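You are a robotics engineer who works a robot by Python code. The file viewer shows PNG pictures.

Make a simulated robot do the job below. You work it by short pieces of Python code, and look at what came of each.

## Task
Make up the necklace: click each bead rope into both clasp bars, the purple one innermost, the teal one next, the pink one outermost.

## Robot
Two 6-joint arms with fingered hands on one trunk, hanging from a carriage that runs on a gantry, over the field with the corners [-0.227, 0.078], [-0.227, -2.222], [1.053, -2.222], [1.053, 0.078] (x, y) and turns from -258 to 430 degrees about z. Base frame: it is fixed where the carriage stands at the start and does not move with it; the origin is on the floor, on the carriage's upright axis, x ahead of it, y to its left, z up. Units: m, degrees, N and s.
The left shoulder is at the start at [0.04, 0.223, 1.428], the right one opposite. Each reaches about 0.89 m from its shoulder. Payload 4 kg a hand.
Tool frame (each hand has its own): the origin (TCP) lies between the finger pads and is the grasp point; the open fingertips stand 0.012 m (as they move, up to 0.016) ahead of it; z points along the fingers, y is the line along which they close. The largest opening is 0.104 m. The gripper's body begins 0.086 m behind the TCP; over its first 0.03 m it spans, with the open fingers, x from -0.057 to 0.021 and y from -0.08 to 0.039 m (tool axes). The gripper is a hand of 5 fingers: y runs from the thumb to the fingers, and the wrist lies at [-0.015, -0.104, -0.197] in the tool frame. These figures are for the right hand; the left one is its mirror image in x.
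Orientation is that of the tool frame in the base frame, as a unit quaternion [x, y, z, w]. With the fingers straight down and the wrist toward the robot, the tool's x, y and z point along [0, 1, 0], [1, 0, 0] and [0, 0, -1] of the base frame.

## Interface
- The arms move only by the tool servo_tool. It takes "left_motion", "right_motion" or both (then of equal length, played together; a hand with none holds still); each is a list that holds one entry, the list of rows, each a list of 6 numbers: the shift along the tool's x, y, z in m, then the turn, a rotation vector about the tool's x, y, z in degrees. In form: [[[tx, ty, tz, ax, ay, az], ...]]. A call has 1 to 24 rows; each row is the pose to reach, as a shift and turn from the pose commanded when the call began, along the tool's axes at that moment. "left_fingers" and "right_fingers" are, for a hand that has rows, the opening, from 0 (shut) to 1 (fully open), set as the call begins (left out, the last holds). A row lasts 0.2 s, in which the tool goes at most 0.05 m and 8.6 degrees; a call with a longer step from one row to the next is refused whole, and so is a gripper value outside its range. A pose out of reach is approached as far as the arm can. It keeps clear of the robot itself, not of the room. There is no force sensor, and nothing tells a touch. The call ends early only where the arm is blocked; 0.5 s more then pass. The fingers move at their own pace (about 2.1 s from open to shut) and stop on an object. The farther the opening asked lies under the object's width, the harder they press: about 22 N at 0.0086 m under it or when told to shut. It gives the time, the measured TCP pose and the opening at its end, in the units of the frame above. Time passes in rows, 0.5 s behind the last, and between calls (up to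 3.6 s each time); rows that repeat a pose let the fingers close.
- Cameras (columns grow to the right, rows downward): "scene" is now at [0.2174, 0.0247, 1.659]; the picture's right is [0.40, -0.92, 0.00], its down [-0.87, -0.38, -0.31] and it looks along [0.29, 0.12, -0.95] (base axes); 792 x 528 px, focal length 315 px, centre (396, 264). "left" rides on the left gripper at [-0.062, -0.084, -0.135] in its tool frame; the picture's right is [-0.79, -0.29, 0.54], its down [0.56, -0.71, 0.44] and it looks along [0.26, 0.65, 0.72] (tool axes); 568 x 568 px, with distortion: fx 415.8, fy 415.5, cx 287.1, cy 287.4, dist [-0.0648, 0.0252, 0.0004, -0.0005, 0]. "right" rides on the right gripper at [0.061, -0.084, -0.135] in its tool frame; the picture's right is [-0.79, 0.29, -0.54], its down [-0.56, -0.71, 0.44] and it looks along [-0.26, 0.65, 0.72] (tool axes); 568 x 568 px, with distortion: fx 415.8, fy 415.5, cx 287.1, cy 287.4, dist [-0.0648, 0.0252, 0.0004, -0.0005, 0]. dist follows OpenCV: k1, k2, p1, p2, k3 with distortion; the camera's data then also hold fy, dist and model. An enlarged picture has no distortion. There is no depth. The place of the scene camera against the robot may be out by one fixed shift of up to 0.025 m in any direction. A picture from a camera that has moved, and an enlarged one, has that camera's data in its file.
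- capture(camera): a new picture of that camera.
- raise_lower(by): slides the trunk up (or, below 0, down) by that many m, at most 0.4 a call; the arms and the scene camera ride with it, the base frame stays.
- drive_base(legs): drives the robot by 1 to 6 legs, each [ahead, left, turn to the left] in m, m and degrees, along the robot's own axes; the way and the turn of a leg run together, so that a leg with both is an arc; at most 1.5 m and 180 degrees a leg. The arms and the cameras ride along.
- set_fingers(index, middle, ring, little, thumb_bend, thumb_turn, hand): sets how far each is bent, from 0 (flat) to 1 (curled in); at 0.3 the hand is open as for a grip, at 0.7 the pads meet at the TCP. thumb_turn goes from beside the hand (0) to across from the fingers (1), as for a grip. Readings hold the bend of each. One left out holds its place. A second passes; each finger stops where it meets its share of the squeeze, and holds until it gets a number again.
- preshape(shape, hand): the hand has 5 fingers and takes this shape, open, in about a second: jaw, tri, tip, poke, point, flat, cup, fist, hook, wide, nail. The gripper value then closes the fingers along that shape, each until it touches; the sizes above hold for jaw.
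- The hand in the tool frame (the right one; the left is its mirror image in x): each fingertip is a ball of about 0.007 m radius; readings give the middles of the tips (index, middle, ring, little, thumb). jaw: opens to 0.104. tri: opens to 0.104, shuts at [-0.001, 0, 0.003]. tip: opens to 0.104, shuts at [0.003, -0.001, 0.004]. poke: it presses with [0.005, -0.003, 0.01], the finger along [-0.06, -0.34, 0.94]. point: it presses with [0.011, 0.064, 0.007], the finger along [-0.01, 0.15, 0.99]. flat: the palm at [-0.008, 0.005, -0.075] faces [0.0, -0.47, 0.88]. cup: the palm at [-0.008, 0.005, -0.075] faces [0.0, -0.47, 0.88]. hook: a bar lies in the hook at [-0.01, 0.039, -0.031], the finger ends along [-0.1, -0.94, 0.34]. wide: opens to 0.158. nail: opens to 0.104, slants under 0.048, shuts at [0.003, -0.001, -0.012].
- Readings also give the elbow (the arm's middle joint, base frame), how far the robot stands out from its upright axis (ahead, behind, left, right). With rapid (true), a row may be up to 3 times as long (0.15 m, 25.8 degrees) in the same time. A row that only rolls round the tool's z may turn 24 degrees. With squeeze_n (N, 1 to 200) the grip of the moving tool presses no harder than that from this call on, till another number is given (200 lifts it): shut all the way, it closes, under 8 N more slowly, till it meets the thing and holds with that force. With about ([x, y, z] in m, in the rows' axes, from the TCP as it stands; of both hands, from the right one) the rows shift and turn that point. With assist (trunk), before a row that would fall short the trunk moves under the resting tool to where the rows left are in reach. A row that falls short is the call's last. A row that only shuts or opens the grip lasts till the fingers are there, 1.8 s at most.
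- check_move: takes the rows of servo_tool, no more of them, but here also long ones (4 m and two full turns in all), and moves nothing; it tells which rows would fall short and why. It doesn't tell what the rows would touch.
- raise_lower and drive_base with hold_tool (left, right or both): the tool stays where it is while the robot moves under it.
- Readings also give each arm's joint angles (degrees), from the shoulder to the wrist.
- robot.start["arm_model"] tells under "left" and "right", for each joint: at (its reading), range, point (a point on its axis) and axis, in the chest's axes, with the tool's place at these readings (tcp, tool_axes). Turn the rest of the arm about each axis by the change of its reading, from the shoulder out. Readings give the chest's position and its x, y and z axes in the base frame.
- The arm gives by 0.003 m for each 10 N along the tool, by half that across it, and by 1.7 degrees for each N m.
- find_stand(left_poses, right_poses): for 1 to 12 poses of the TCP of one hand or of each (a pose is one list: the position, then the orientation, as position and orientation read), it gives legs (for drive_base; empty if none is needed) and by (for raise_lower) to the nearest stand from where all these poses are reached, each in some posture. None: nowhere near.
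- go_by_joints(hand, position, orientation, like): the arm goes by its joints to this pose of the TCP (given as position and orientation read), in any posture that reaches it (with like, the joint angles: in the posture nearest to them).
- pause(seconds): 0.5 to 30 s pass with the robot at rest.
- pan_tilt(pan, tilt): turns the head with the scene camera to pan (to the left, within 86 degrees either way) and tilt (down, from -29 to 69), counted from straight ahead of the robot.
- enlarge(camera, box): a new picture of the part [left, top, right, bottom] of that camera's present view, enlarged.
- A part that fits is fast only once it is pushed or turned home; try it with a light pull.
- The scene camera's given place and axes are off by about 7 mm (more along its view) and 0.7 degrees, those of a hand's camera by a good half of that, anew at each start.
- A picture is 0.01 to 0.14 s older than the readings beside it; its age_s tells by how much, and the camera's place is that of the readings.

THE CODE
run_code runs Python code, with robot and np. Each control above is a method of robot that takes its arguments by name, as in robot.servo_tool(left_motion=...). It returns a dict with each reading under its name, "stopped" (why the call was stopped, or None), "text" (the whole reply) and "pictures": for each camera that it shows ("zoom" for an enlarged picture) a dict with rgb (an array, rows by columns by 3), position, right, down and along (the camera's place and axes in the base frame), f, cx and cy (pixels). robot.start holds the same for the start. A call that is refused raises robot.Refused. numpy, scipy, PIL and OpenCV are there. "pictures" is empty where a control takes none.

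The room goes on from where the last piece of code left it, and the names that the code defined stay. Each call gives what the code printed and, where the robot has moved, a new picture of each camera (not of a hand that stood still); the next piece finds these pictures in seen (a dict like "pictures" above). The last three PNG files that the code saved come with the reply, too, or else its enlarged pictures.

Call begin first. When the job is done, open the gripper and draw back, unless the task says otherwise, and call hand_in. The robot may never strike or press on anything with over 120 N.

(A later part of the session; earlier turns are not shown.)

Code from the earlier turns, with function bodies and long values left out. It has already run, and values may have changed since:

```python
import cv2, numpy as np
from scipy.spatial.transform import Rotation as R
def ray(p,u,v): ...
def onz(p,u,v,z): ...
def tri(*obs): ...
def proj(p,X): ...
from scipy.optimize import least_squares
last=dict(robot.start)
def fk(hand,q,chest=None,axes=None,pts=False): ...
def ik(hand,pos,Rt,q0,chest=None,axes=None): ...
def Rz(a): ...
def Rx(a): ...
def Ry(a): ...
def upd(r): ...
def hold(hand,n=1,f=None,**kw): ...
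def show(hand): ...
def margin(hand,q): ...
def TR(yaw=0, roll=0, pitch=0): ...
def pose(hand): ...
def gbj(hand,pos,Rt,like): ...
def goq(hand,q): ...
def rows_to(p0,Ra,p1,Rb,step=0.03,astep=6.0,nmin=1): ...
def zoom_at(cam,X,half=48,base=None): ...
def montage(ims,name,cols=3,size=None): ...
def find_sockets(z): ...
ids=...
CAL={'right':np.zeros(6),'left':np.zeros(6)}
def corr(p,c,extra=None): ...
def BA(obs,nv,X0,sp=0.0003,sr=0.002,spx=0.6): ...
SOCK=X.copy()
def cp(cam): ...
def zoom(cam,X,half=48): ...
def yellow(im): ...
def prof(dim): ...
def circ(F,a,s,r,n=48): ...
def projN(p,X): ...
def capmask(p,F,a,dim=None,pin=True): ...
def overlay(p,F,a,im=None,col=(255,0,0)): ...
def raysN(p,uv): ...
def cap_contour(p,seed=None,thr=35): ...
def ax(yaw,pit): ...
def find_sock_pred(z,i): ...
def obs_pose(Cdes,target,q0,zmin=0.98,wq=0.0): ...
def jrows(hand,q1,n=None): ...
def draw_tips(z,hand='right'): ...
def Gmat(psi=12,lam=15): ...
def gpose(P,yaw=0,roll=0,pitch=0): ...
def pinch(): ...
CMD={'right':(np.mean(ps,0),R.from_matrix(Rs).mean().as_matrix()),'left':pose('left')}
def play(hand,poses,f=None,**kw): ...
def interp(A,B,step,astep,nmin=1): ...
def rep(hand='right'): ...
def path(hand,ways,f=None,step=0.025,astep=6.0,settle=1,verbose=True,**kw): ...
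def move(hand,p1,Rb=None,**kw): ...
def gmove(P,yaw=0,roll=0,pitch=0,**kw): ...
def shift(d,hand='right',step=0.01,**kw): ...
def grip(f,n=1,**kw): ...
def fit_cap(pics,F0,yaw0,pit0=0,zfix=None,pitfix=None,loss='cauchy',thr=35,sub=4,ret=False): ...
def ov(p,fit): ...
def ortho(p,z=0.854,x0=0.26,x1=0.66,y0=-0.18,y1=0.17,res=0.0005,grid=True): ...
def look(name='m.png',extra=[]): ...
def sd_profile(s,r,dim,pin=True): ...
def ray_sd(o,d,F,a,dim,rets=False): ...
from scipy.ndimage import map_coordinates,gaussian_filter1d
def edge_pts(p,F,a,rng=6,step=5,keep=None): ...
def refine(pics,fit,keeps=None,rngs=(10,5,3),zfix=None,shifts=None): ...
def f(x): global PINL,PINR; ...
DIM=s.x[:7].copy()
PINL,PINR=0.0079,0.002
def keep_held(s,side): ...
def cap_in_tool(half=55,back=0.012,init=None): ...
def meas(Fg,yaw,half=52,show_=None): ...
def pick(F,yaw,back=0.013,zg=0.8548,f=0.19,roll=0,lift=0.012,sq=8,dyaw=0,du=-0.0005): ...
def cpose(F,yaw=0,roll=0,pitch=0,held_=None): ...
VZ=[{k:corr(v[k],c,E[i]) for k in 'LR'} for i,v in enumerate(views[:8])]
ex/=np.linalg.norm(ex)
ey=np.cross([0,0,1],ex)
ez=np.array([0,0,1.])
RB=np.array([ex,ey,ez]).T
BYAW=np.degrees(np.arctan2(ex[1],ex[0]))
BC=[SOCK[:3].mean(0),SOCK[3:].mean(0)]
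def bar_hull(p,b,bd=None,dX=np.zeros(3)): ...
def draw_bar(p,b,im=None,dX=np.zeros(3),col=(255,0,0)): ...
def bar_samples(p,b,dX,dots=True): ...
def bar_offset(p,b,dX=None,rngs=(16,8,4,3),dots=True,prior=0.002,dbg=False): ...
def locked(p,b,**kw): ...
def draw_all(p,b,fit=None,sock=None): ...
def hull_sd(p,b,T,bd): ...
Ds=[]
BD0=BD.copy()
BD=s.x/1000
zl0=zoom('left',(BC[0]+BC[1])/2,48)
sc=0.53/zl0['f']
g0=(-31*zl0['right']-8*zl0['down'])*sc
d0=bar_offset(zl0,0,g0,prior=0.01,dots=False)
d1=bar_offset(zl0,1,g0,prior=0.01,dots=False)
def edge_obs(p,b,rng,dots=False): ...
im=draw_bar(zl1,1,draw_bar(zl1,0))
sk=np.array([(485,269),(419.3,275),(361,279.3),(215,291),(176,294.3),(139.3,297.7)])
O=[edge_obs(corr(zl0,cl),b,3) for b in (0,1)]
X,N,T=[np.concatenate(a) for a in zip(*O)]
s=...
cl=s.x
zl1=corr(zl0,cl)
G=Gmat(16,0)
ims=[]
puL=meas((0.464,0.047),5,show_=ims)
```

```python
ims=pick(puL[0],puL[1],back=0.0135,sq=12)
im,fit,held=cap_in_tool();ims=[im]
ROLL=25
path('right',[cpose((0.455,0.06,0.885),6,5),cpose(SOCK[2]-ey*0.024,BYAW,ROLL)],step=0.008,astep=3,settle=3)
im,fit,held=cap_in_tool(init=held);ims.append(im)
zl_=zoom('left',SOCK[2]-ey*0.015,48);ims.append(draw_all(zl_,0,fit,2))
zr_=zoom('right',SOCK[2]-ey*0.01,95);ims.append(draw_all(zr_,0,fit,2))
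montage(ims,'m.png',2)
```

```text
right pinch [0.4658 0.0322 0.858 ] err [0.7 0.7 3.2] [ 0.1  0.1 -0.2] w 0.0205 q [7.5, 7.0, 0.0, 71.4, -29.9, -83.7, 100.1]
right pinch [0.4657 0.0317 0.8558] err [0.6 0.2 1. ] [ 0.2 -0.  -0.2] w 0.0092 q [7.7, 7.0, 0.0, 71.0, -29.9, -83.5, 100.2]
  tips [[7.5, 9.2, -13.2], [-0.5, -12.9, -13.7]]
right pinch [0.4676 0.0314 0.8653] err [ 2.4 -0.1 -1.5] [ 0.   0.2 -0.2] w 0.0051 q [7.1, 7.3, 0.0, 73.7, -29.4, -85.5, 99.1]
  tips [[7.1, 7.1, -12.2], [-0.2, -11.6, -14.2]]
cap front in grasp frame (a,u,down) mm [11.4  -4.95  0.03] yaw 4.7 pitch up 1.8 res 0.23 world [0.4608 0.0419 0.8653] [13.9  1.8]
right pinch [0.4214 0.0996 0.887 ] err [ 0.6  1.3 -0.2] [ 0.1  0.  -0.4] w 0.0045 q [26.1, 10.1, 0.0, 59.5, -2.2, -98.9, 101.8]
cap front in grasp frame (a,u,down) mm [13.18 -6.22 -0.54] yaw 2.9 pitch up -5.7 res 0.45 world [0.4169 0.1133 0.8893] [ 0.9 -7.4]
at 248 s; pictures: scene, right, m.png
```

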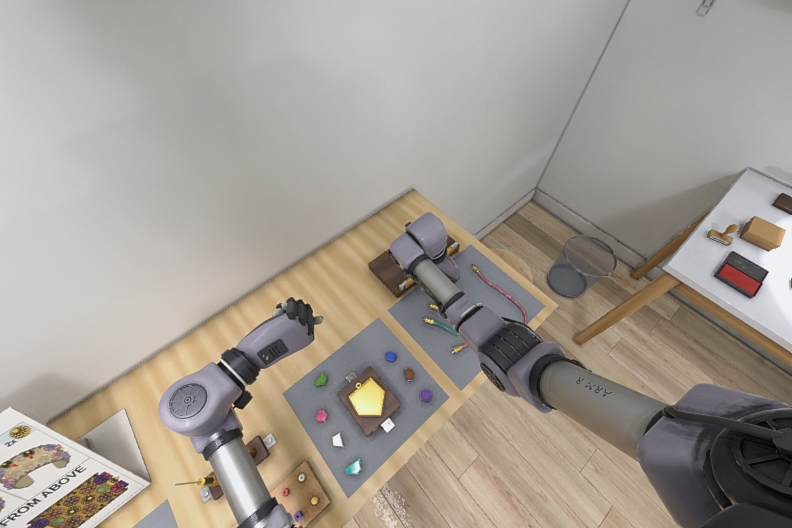

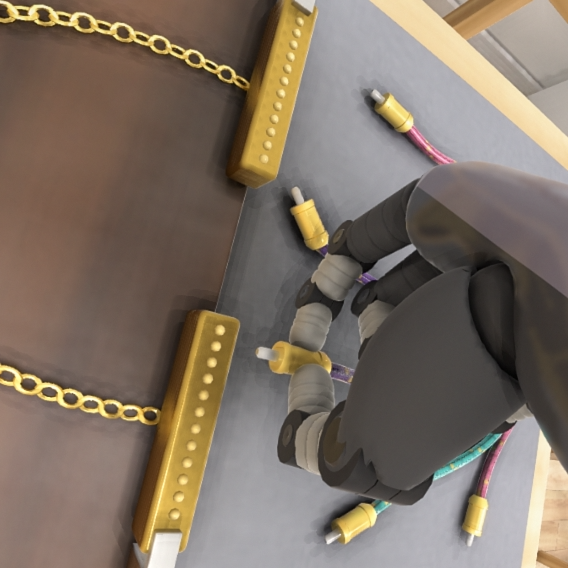

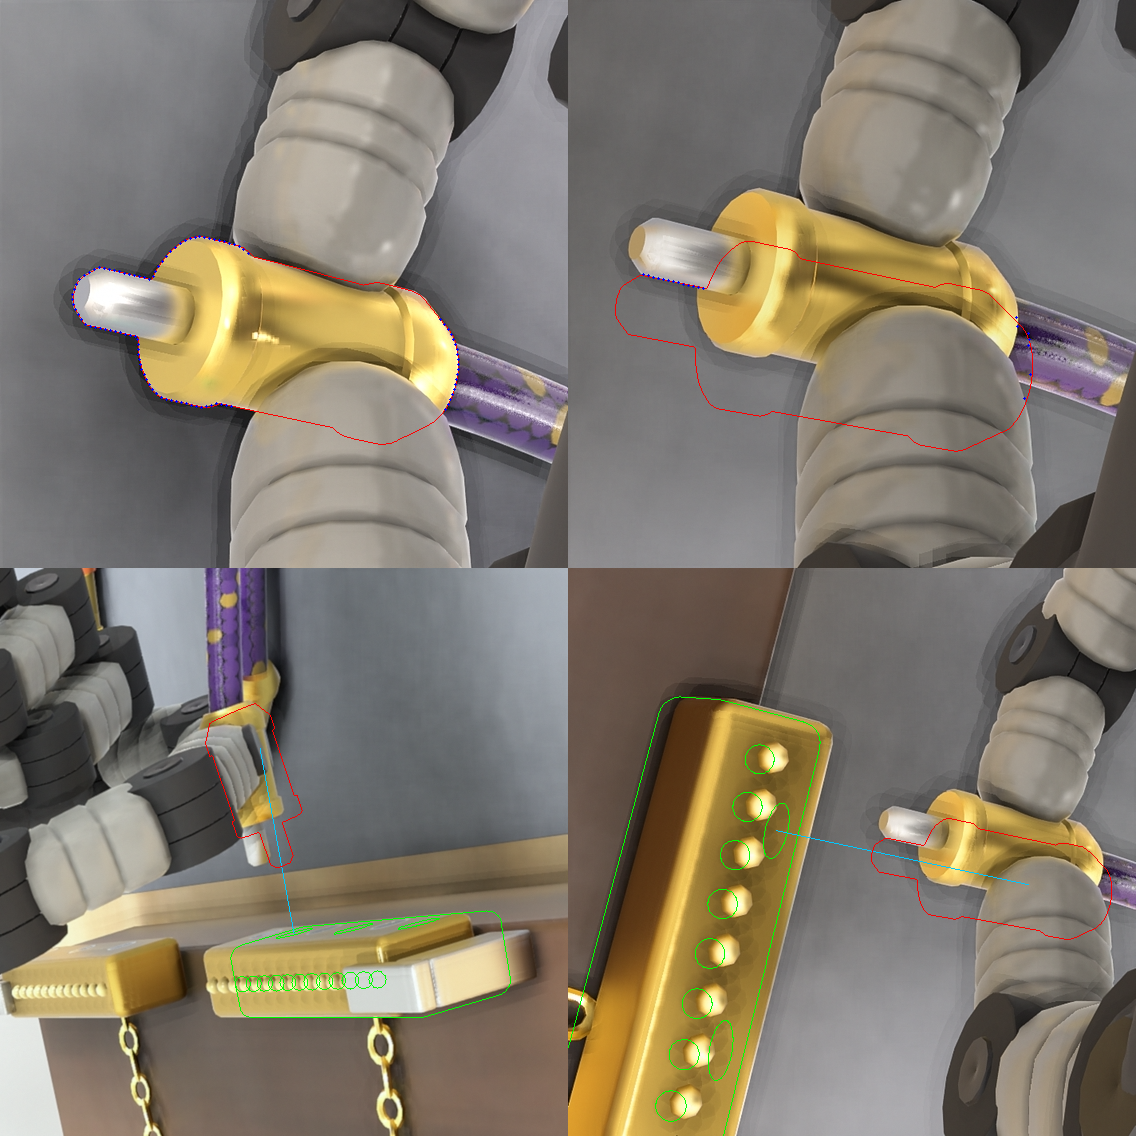

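```python
clp=np.r_[np.array([-4.5105,7.3691,-3.3003])/1000,np.radians([0.5884,0.7715,0.0328])]
sk=projN(corr(zl0,clp),SOCK)+np.array([[-3,-5],[0,-2],[3,-3],[5,-4],[8,-3],[7,-2]])/3
O=[edge_obs(corr(zl0,clp),b,3) for b in (0,1)];X,N,T=[np.concatenate(a) for a in zip(*O)]
s=least_squares(lambda c:np.r_[((projN(corr(zl0,c),X)-T)*N).sum(1)/4,(projN(corr(zl0,c),SOCK)-sk).ravel()/0.5,c[:3]/0.004,c[3:]/0.007],clp,loss='soft_l1',x_scale=0.001);cl=s.x
print(cl[:3]*1000,np.degrees(cl[3:]),(projN(corr(zl0,cl),SOCK)-sk).round(1).tolist());CAL['left']=cl.copy()
def lock_left(p,b):
    # shift across the line of sight only, on the edges of both bars
    d=np.zeros(3);v=BC[b]-p['position'];v/=np.linalg.norm(v);q=dict(p)
    for rng in (8,4,3):
        q['position']=p['position']-d
        O=[edge_obs(q,k,rng) for k in (0,1)];X,N,T=[np.concatenate(a) for a in zip(*O)]
        s=least_squares(lambda x:np.r_[((projN(p,X+x)-T)*N).sum(1),x/0.003,x@v/1e-5],d,loss='cauchy',f_scale=max(0.8,rng/4),x_scale=0.001);d=s.x
    q['position']=p['position']-d;q['dX']=d;return q
def cap_in_tool(half=55,back=0.012,init=None,quiet=False):
    p,Rt=pose('right');Gw=Rt@G;a0=Gw[:,0]
    z=zoom('right',pinch()+a0*0.003,half);zf=z
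    F0=pinch()+a0*back-Gw[:,1]*0.002+Gw[:,2]*0.001
    y0,p0=np.degrees(np.arctan2(-a0[0],a0[1]))+2,np.degrees(np.arcsin(a0[2]))
    # coarse: align the front rim of the yellow blob
    ct=cap_contour(z,proj(z,F0-a0*0.004));best=None
    dirn=proj(z,F0+a0*0.005)-proj(z,F0);dirn/=np.linalg.norm(dirn);nr=np.array([-dirn[1],dirn[0]])
    m=capmask(z,F0,ax(*np.radians([y0,p0])),pin=False);cm=max(cv2.findContours(m,cv2.RETR_EXTERNAL,cv2.CHAIN_APPROX_NONE)[0],key=len)[:,0].astype(float)
    def key(c):
        al=c@dirn;fr=c[al>al.max()-75];return al.max()*dirn+((fr@nr).max()+(fr@nr).min())/2*nr
    dpx=key(ct)-key(cm);dep=(F0-z['position'])@z['along']
    F0=F0+(dpx[0]*z['right']+dpx[1]*z['down'])*dep/z['f']
    fit=refine(z,(F0,y0,p0),[keep_held],rngs=(14,7,3))
    a=ax(*np.radians(fit[1:3]));Fg=Gw.T@(fit[0]-pinch());ag=Gw.T@a
    ep=edge_pts(z,fit[0],a,3,keep=keep_held)
    if not quiet: print('cap in grasp (a,u,down)',(Fg*1000).round(2),'yaw',round(-np.degrees(np.arctan2(ag[1],ag[0])),1),'pitch up',round(-np.degrees(np.arcsin(ag[2])),1),'res',fit[3],len(ep),'world',fit[0],np.round(fit[1:3],1))
    im=ov(z,fit)
    for u,v in ep: cv2.circle(im,(int(u),int(v)),1,(0,0,255),-1)
    global zcap; zcap=z
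    return im,fit,(Rt.T@(fit[0]-p),Rt.T@a)
def state(si):
    global held,ST
    b=si//3
    im,fit,held=cap_in_tool()
    zr_=locked(zoom('right',SOCK[si]-ey*0.004+ez*0.008,110),b,prior=0.001);zl_=lock_left(zoom('left',SOCK[si]-ey*0.012,40),b)
    F=fit[0]-zr_['dX'];a=ax(*np.radians(fit[1:3]));fit=(F,)+tuple(fit[1:])
    print('lock right',(zr_['dX']*1000).round(2),round(zr_['res'],2),'left',(zl_['dX']*1000).round(2))
    print('front-socket mm',((F-SOCK[si])@RB*1000).round(2),'tip',((F+a*PINL-SOCK[si])@RB*1000).round(2),'yaw,pitch',np.round([fit[1]-BYAW,fit[2]],1))
    L=draw_all(zl_,b,fit,si);u,v=proj(zl_,SOCK[si]-ey*0.012).astype(int);u=np.clip(u,142,426);v=np.clip(v,142,426)
    big=lambda I:cv2.resize(I[v-142:v+142,u-142:u+142],None,fx=2,fy=2,interpolation=cv2.INTER_CUBIC)
    ST=dict(fit=fit,zr=zr_,zl=zl_,a=a,F=F)
    montage([im,draw_all(zr_,b,fit,si),big(L),big(zl_['rgb'])],'m.png',2)
    return fit
fit=state(2)
```

```text
[-0.0927  7.2983 -1.9757] [ 0.5536  0.4314 -0.1839] [[0.4, 0.9], [-0.1, -0.1], [-0.6, 0.2], [0.1, 0.5], [-0.5, 0.2], [0.3, -0.1]]
cap in grasp (a,u,down) [12.23 -1.44  0.77] yaw 3.6 pitch up 0.0 res 0.21 102 world [0.4206 0.1118 0.8862] [-0.9 -2. ]
lock right [ 0.4  -1.81 -0.75] 0.5 left [-0.04  0.02 -0.08]
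front-socket mm [  3.24 -20.43  -1.66] tip [  3.33 -12.53  -1.93] yaw,pitch [-0.7 -2. ]
at 249 s; pictures: m.png
```

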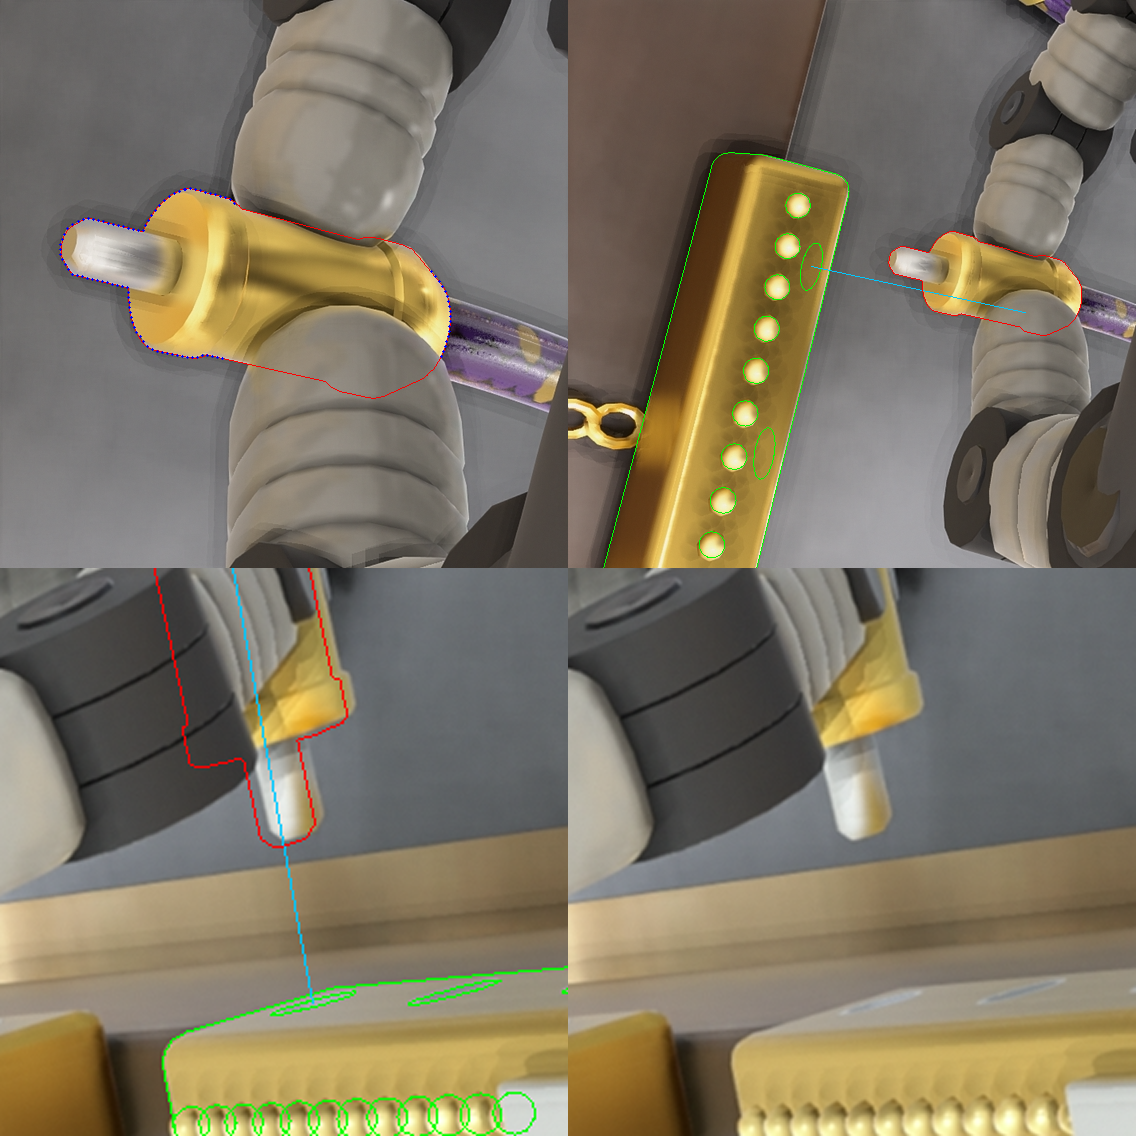

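```python
def keep_left(s,side): return (s>0.002)
def state(si,useleft=True):
    global held,ST
    b=si//3
    im,fit,held=cap_in_tool()
    zr_=locked(zoom('right',SOCK[si]-ey*0.004+ez*0.008,110),b,prior=0.001);zl_=lock_left(zoom('left',SOCK[si]-ey*0.012,40),b)
    fit=(fit[0]-zr_['dX'],)+tuple(fit[1:])
    def pr(t,fit):
        F=fit[0];a=ax(*np.radians(fit[1:3]))
        print(t,'front-socket mm',((F-SOCK[si])@RB*1000).round(2),'tip',((F+a*PINL-SOCK[si])@RB*1000).round(2),'yaw,pitch',np.round([fit[1]-BYAW,fit[2]],1),fit[3])
    print('lock right',(zr_['dX']*1000).round(2),round(zr_['res'],2),'left',(zl_['dX']*1000).round(2));pr('right only',fit)
    if useleft:
        zc=dict(zcap);zc['position']=zcap['position']-zr_['dX']
        fit=refine([zc,zl_],fit,[keep_held,keep_left],rngs=(7,3));pr('both      ',fit)
    L=draw_all(zl_,b,fit,si);u,v=proj(zl_,SOCK[si]-ey*0.012).astype(int);u=np.clip(u,142,426);v=np.clip(v,142,426)
    big=lambda I:cv2.resize(I[v-142:v+142,u-142:u+142],None,fx=2,fy=2,interpolation=cv2.INTER_CUBIC)
    ST=dict(fit=fit,zr=zr_,zl=zl_,si=si)
    montage([im,draw_all(zr_,b,fit,si),big(L),big(zl_['rgb'])],'m.png',2)
    return fit
def correct(gap,fit=None,si=None,ang=True,step=0.002,dz=0,dx=0):
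    """bring the pin's tip to `gap` before the socket's mouth, on its axis"""
    fit=ST['fit'] if fit is None else fit;si=ST['si'] if si is None else si
    a=ax(*np.radians(fit[1:3]));tip=fit[0]+a*PINL
    dR=R.from_rotvec(np.cross(a,ey)).as_matrix() if ang else np.eye(3)
    p,Rt=CMD['right'];tgt=SOCK[si]-ey*gap+ez*dz+ex*dx
    pm,_=pose('right');arm=pm-ST['zr']['dX']-tip
    newp=p+(tgt-tip)+(dR@arm-arm)
    return path('right',[(newp,dR@Rt)],step=step,astep=1.5,settle=3)
fit=state(2)
correct(0.005)
fit=state(2)
```

```text
cap in grasp (a,u,down) [12.28 -1.5   0.65] yaw 3.7 pitch up 0.2 res 0.2 101 world [0.4206 0.1119 0.8863] [-0.9 -1.8]
lock right [ 0.4  -1.8  -0.73] 0.48 left [-0.03  0.02 -0.07]
right only front-socket mm [  3.24 -20.37  -1.55] tip [  3.34 -12.48  -1.8 ] yaw,pitch [-0.7 -1.8] 0.2
both       front-socket mm [  3.24 -20.81  -2.37] tip [  3.34 -12.92  -2.74] yaw,pitch [-0.7 -2.7] 0.29
right pinch [0.4184 0.1081 0.8888] err [ 0.7  1.9 -0.2] [-0.1  0.2 -0.3] w 0.0045 q [25.4, 9.9, 0.0, 61.1, -2.0, -97.3, 101.4]
cap in grasp (a,u,down) [10.59 -1.67  2.83] yaw 3.4 pitch up -0.2 res 0.24 103 world [0.4163 0.1188 0.8868] [-0.1  0.3]
lock right [-0.26 -1.53 -1.34] 0.48 left [-0.04 -0.02 -0.1 ]
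right only front-socket mm [ -0.42 -13.79  -0.43] tip [-0.43 -5.89 -0.39] yaw,pitch [0.1 0.3] 0.24
both       front-socket mm [ -0.41 -14.12  -1.08] tip [-0.43 -6.22 -1.1 ] yaw,pitch [ 0.1 -0.2] 0.32
at 251 s; pictures: scene, right, m.png
```

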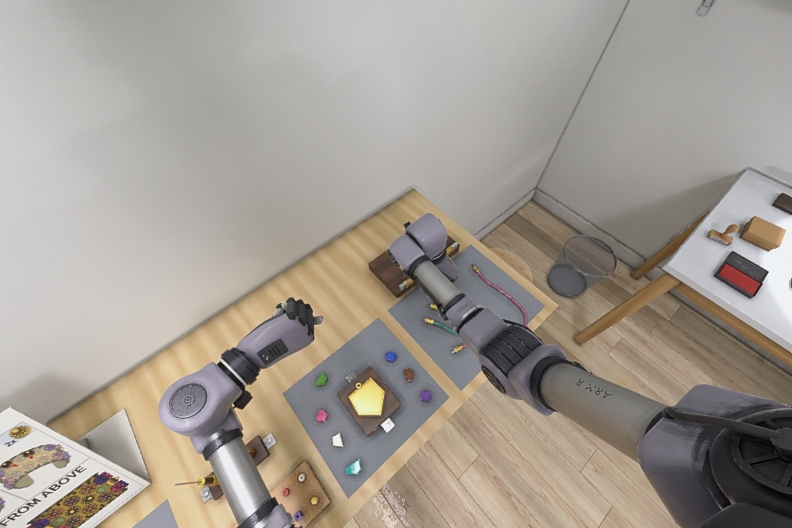

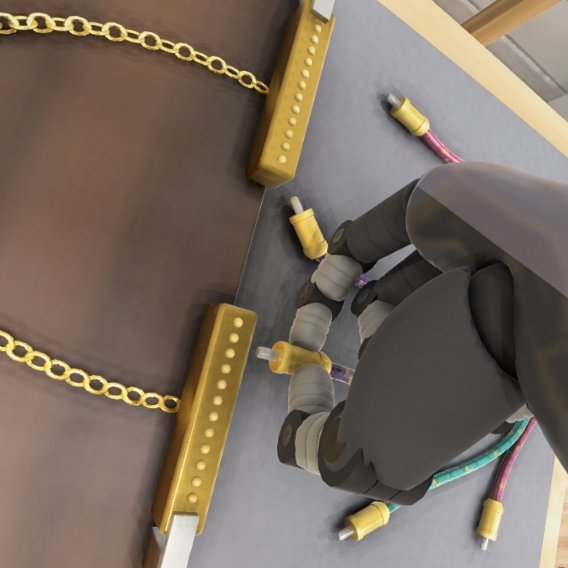

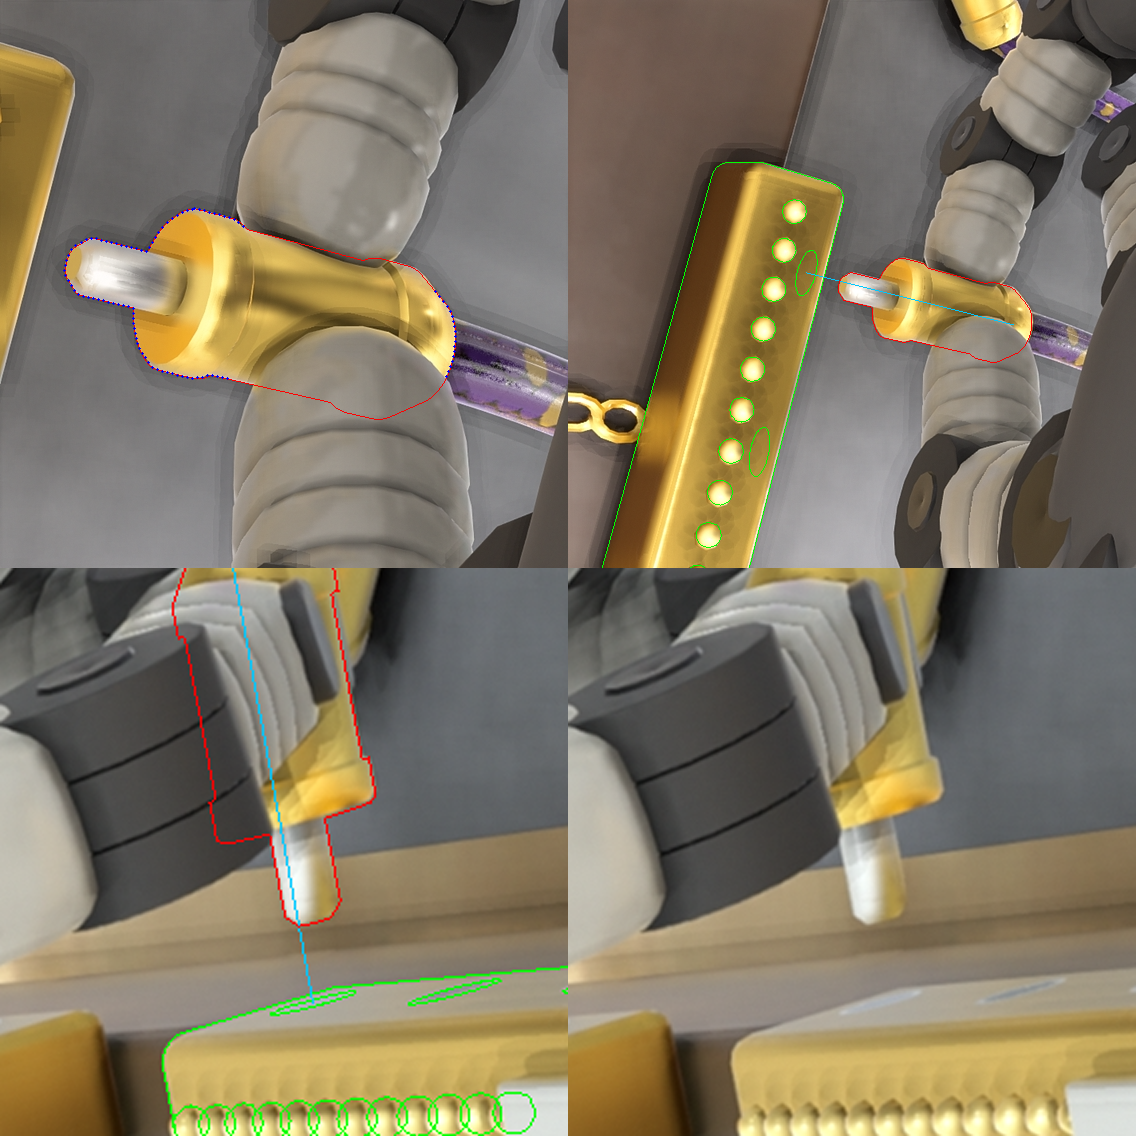

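```python
correct(0.0035,ang=False)
fit=state(2)
```

```text
right pinch [0.419  0.1083 0.891 ] err [ 0.9 -0.6  0.9] [-0.1  0.2 -0.3] w 0.0057 q [26.0, 9.9, 0.0, 60.4, -2.1, -97.2, 101.3]
cap in grasp (a,u,down) [12.91 -0.65  2.93] yaw -2.5 pitch up -0.4 res 0.3 100 world [0.418  0.1212 0.8884] [-5.4 -2.5]
lock right [-1.66  3.91 12.79] 0.3 left [-0.03 -0.01 -0.08]
right only front-socket mm [  2.61 -16.76 -12.93] tip [  3.31  -8.9  -13.27] yaw,pitch [-5.2 -2.5] 0.3
both       front-socket mm [  2.61 -16.85 -13.11] tip [  3.32  -8.99 -13.48] yaw,pitch [-5.1 -2.6] 0.29
at 254 s; pictures: scene, m.png
```

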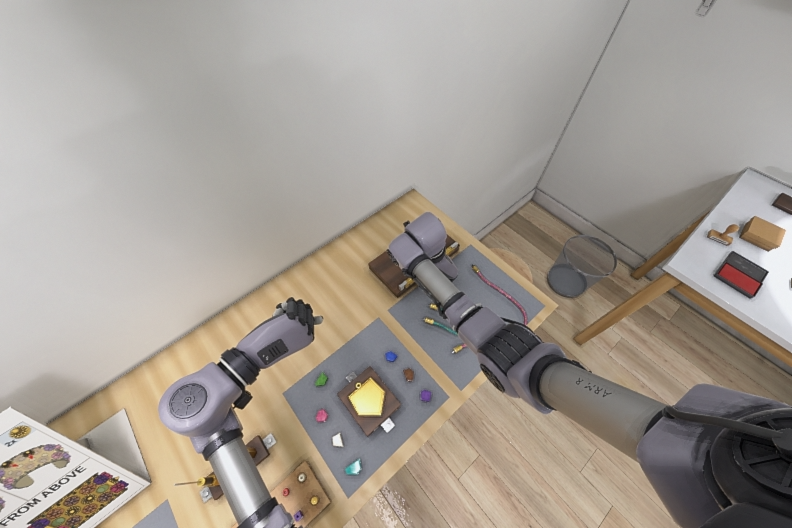

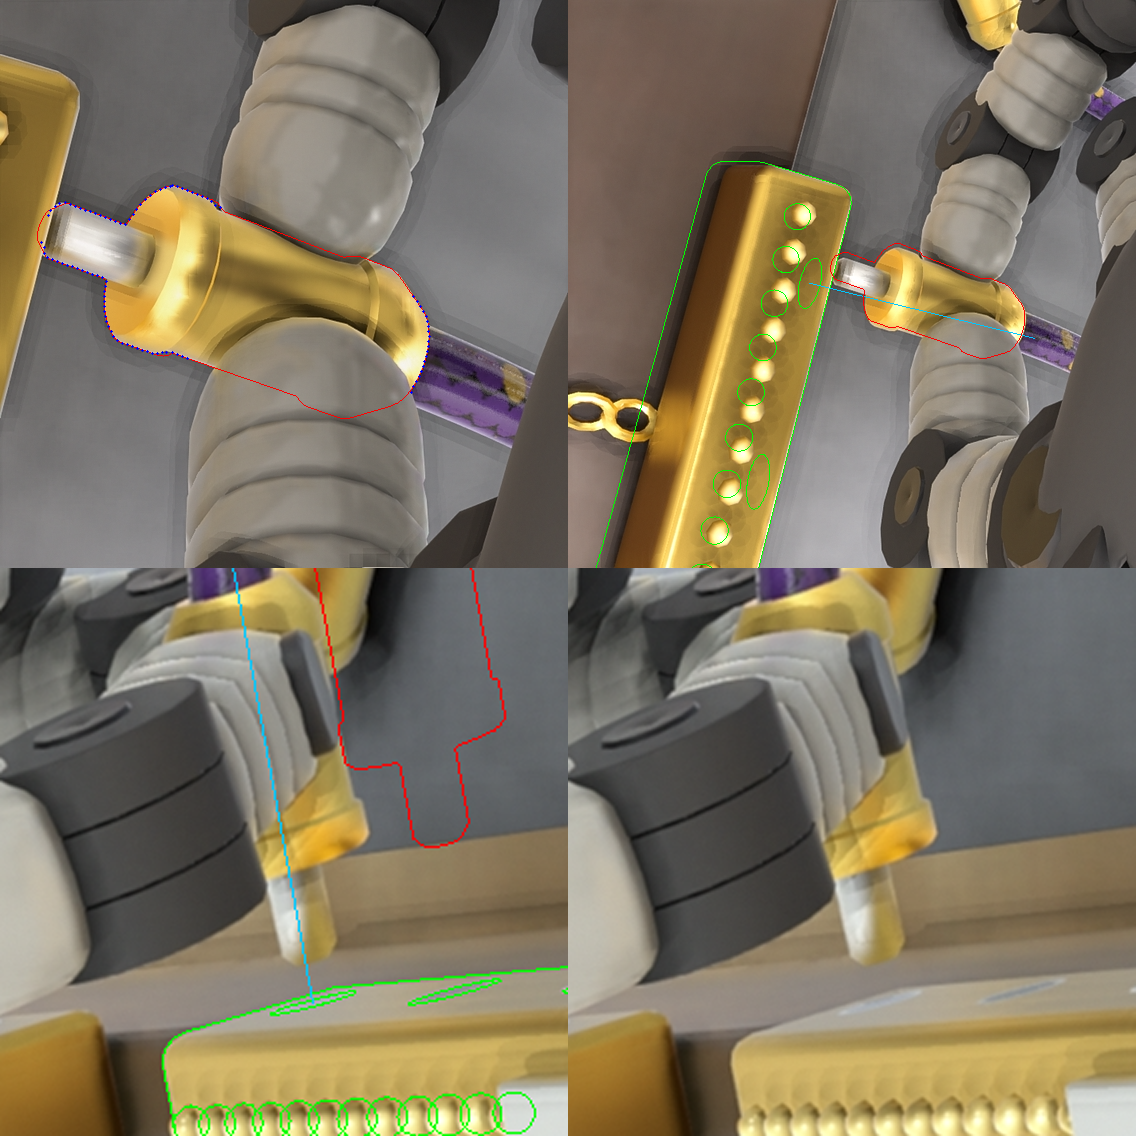

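```python
def locked(p,b,depth=True):
    v=BC[b]-p['position'];v/=np.linalg.norm(v);q=dict(p);best=None
    e1=np.cross(v,ey);e1/=np.linalg.norm(e1);e2=np.cross(v,e1)
    def run(d,rngs,free):
        for rng in rngs:
            q['position']=p['position']-d
            X,N,T=edge_obs(q,b,rng,dots=rng<=8)
            s=least_squares(lambda x:np.r_[((projN(p,X+x)-T)*N).sum(1),np.repeat((x@v)/(0.006 if free else 1e-4),20)],d,loss='cauchy',f_scale=max(0.8,rng/4),x_scale=0.001);d=s.x
        return d,int((abs(s.fun[:-20])<1).sum()),float(np.median(abs(s.fun[:-20])))
    c_=[run(e1*i*0.0012+e2*j*0.0012,(12,6,3),False) for i in(-1,0,1) for j in(-1,0,1)]
    d=max(c_,key=lambda t:t[1])[0]
    d,n,res=run(d,(4,3),depth)
    q['position']=p['position']-d;q['dX']=d;q['res']=res;return q
def state(si,useleft=True,name='m.png'):
    global held,ST
    b=si//3
    im,fit,held=cap_in_tool()
    zr_=locked(zoom('right',SOCK[si]-ey*0.004+ez*0.008,110),b);zl_=lock_left(zoom('left',SOCK[si]-ey*0.012,40),b) if useleft else zoom('left',SOCK[si]-ey*0.012,40)
    fit=(fit[0]-zr_['dX'],)+tuple(fit[1:])
    def pr(t,fit):
        F=fit[0];a=ax(*np.radians(fit[1:3]))
        print(t,'front-socket mm',((F-SOCK[si])@RB*1000).round(2),'tip',((F+a*PINL-SOCK[si])@RB*1000).round(2),'yaw,pitch',np.round([fit[1]-BYAW,fit[2]],1),fit[3])
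    print('lock right',(zr_['dX']*1000).round(2),round(zr_['res'],2),'left',(zl_.get('dX',np.zeros(3))*1000).round(2),'w',last['right_width']);pr('right only',fit)
    if useleft:
        zc=dict(zcap);zc['position']=zcap['position']-zr_['dX']
        fit=refine([zc,zl_],fit,[keep_held,keep_left],rngs=(7,3));pr('both      ',fit)
    L=draw_all(zl_,b,fit,si);u,v=proj(zl_,SOCK[si]-ey*0.012).astype(int);u=np.clip(u,142,426);v=np.clip(v,142,426)
    big=lambda I:cv2.resize(I[v-142:v+142,u-142:u+142],None,fx=2,fy=2,interpolation=cv2.INTER_CUBIC)
    ST=dict(fit=fit,zr=zr_,zl=zl_,si=si)
    montage([im,draw_all(zr_,b,fit,si),big(L),big(zl_['rgb'])],name,2)
    return fit
fit=state(2)
r=upd(robot.pause(seconds=2));show('right')
fit=state(2)
```

```text
cap in grasp (a,u,down) [12.74 -1.42  2.63] yaw 0.0 pitch up 0.7 res 0.37 103 world [0.4174 0.1211 0.889 ] [-3.6 -0.4]
lock right [-0.4  -2.69 -0.97] 0.45 left [-0.03 -0.02 -0.07] w 0.0057
right only front-socket mm [  0.74 -10.3    1.43] tip [ 1.2  -2.41  1.37] yaw,pitch [-3.3 -0.4] 0.37
both       front-socket mm [  0.75 -10.32   1.39] tip [ 1.2  -2.43  1.32] yaw,pitch [-3.3 -0.5] 0.39
right nail w 0.0057 bend [0.75, 1.0, 1.0, 1.0, 0.5, 1.0] tips [[0.0071, 0.0071, -0.0122], [-0.01, -0.0017, -0.0575], [-0.0265, -0.0039, -0.0663], [-0.0424, -0.0066, -0.0711], [0.0009, -0.0119, -0.013]]
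cap in grasp (a,u,down) [12.53 -1.04  3.15] yaw -0.6 pitch up -0.4 res 0.31 103 world [0.4174 0.1209 0.8884] [-3.7 -1.7]
lock right [-0.41 -2.71 -1.03] 0.44 left [-0.03 -0.02 -0.08] w 0.0057
right only front-socket mm [  0.76 -10.5    0.87] tip [ 1.24 -2.62  0.64] yaw,pitch [-3.5 -1.7] 0.31
both       front-socket mm [  0.76 -10.36   1.2 ] tip [ 1.23 -2.48  1.04] yaw,pitch [-3.4 -1.2] 0.29
at 256 s; pictures: scene, m.png
```

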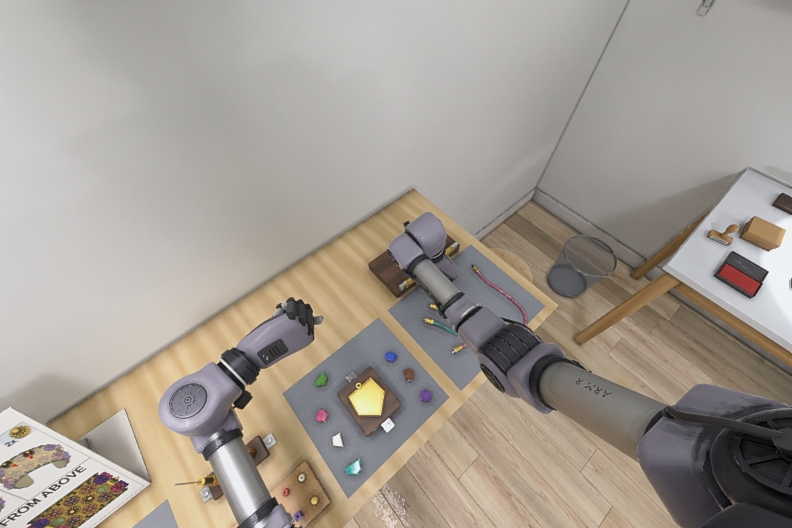

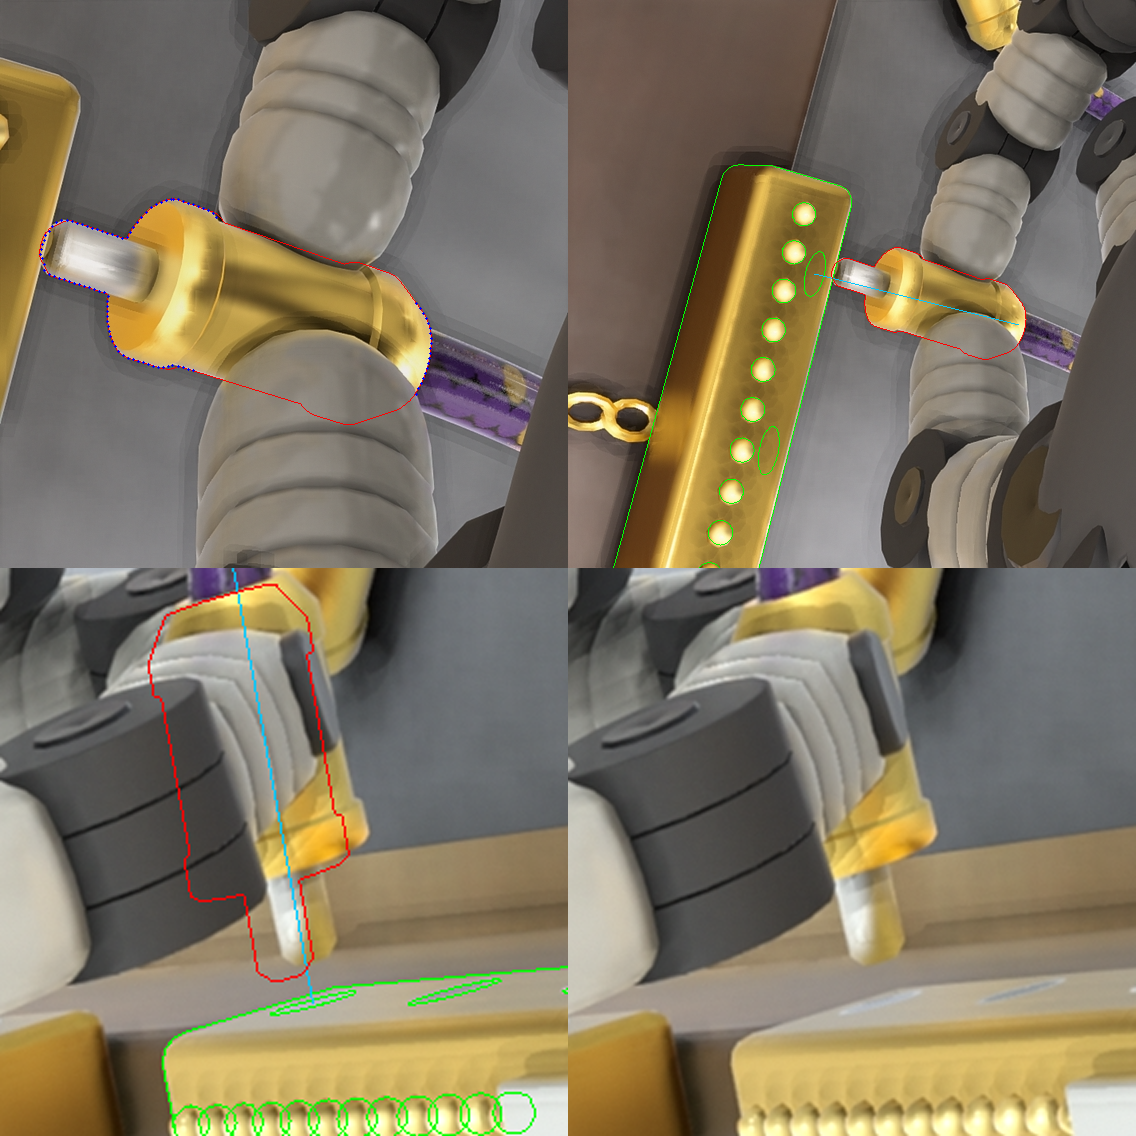

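```python
def left_fix(zl_,fit,Cr,span=0.004):
    lab=cv2.cvtColor(cv2.GaussianBlur(zl_['rgb'],(0,0),0.8),cv2.COLOR_RGB2LAB).astype(float)*np.array([0.6,1,1.3])
    def g(uv,N):
        A_=uv-0.5+N;B_=uv-0.5-N
        d=np.stack([map_coordinates(lab[...,i],[A_[:,1],A_[:,0]],order=1,mode='nearest')-map_coordinates(lab[...,i],[B_[:,1],B_[:,0]],order=1,mode='nearest') for i in range(3)],-1)
        return np.minimum(np.linalg.norm(d,axis=1),18)
    pr=np.array(prof(DIM))[::-1]
    def score(F,a):
        v=F-zl_['position'];v/=np.linalg.norm(v);n=np.cross(a,v);n/=np.linalg.norm(n)
        if n[2]>0:n=-n
        X=[];Nn=[]
        for s_ in np.arange(0.001,0.007,0.0005):
            X+=[F+a*s_+n*PINR,F+a*s_-n*PINR];Nn+=[n,n]
        for s_ in np.arange(-0.0005,-0.0215,-0.0007):
            X.append(F+a*s_+n*np.interp(s_,pr[:,0],pr[:,1]));Nn.append(n)
        for t in np.linspace(-0.001,0.001,6): X.append(F+a*PINL+n*t);Nn.append(a)
        for t in np.linspace(0.0025,0.005,6): X.append(F+n*t);Nn.append(a)
        X=np.array(X);uv=projN(zl_,X);N=projN(zl_,X+np.array(Nn)*0.001)-uv;N/=np.linalg.norm(N,axis=1)[:,None]
        return g(uv,N).mean()
    F0=fit[0];ray_=(F0-Cr)/np.linalg.norm(F0-Cr);res=[]
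    for dp in (-3,-1.5,0,1.5,3):
        a=ax(*np.radians([fit[1],fit[2]+dp]))
        for d in np.arange(-span,span+1e-6,0.0001): res.append((score(F0+ray_*d,a)-0.05*abs(dp),d,dp))
    sc,d,dp=max(res);sec=max(r for r in res if abs(r[1]-d)>0.0008)[0]
    print('left fix: depth %.2f mm, pitch %+.1f, score %.1f (next %.1f)'%(d*1000,dp,sc,sec))
    return (F0+ray_*d,fit[1],fit[2]+dp,fit[3])
def state(si,useleft=True,name='m.png'):
    global held,ST
    b=si//3
    im,fit,held=cap_in_tool(quiet=True)
    zr_=locked(zoom('right',SOCK[si]-ey*0.004+ez*0.008,110),b);zl_=zoom('left',SOCK[si]-ey*0.012,40)
    if useleft: zl_=lock_left(zl_,b)
    fit=(fit[0]-zr_['dX']+zr_['position']+zr_['dX']-zcap['position'],)+tuple(fit[1:])
    def pr(t,fit):
        F=fit[0];a=ax(*np.radians(fit[1:3]))
        print(t,'front-socket mm',((F-SOCK[si])@RB*1000).round(2),'tip',((F+a*PINL-SOCK[si])@RB*1000).round(2),'yaw,pitch',np.round([fit[1]-BYAW,fit[2]],1),fit[3])
    print('lock right',(zr_['dX']*1000).round(2),round(zr_['res'],2),'left',(zl_.get('dX',np.zeros(3))*1000).round(2),'w',last['right_width'],'cam diff',((zr_['position']+zr_['dX']-zcap['position'])*1000).round(2));pr('right only',fit)
    if useleft:
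        fit=left_fix(zl_,fit,zr_['position']);pr('both      ',fit)
    L=draw_all(zl_,b,fit,si);u,v=proj(zl_,SOCK[si]-ey*0.012).astype(int);u=np.clip(u,142,426);v=np.clip(v,142,426)
    big=lambda I:cv2.resize(I[v-142:v+142,u-142:u+142],None,fx=2,fy=2,interpolation=cv2.INTER_CUBIC)
    ST=dict(fit=fit,zr=zr_,zl=zl_,si=si)
    montage([im,draw_all(zr_,b,fit,si),big(L),big(zl_['rgb'])],name,2)
    return fit
fit=state(2)
```

```text
lock right [-0.41 -2.7  -0.99] 0.47 left [-0.03 -0.01 -0.08] w 0.0057 cam diff [0. 0. 0.]
right only front-socket mm [  0.76 -10.45   1.05] tip [ 1.22 -2.57  0.89] yaw,pitch [-3.4 -1.2] 0.29
left fix: depth 1.80 mm, pitch -1.5, score 13.5 (next 8.2)
both       front-socket mm [  0.77 -11.3   -0.54] tip [ 1.23 -3.43 -0.9 ] yaw,pitch [-3.4 -2.7] 0.29
at 256 s; pictures: m.png
```

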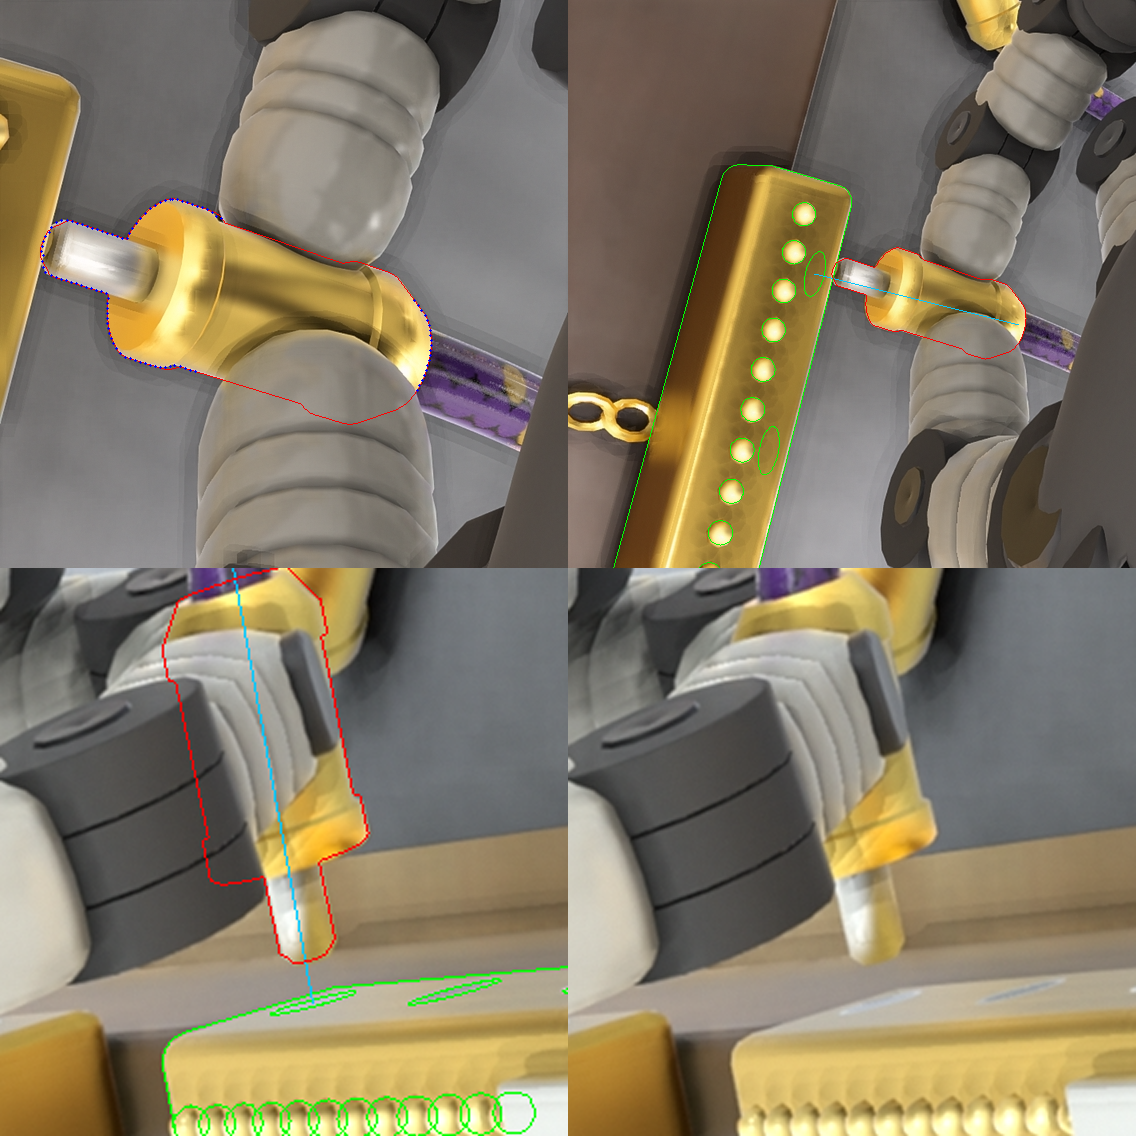

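```python
correct(0.003)
fit=state(2)
```

```text
right pinch [0.4195 0.1083 0.8895] err [ 1.5 -0.8 -0.6] [ 0.1  0.1 -0.3] w 0.0057 q [23.4, 10.1, 0.0, 64.5, -1.8, -95.1, 98.9]
lock right [ 0.49 -1.27 -1.11] 0.55 left [-0.03 -0.   -0.07] w 0.0057 cam diff [ 0. -0. -0.]
right only front-socket mm [ -0.06 -10.36   1.06] tip [-0.02 -2.46  1.05] yaw,pitch [-0.3 -0.1] 0.21
left fix: depth 0.80 mm, pitch +0.0, score 16.8 (next 8.1)
both       front-socket mm [ -0.04 -10.7    0.33] tip [ 0.01 -2.8   0.33] yaw,pitch [-0.3 -0.1] 0.21
at 258 s; pictures: scene, right, m.png
```

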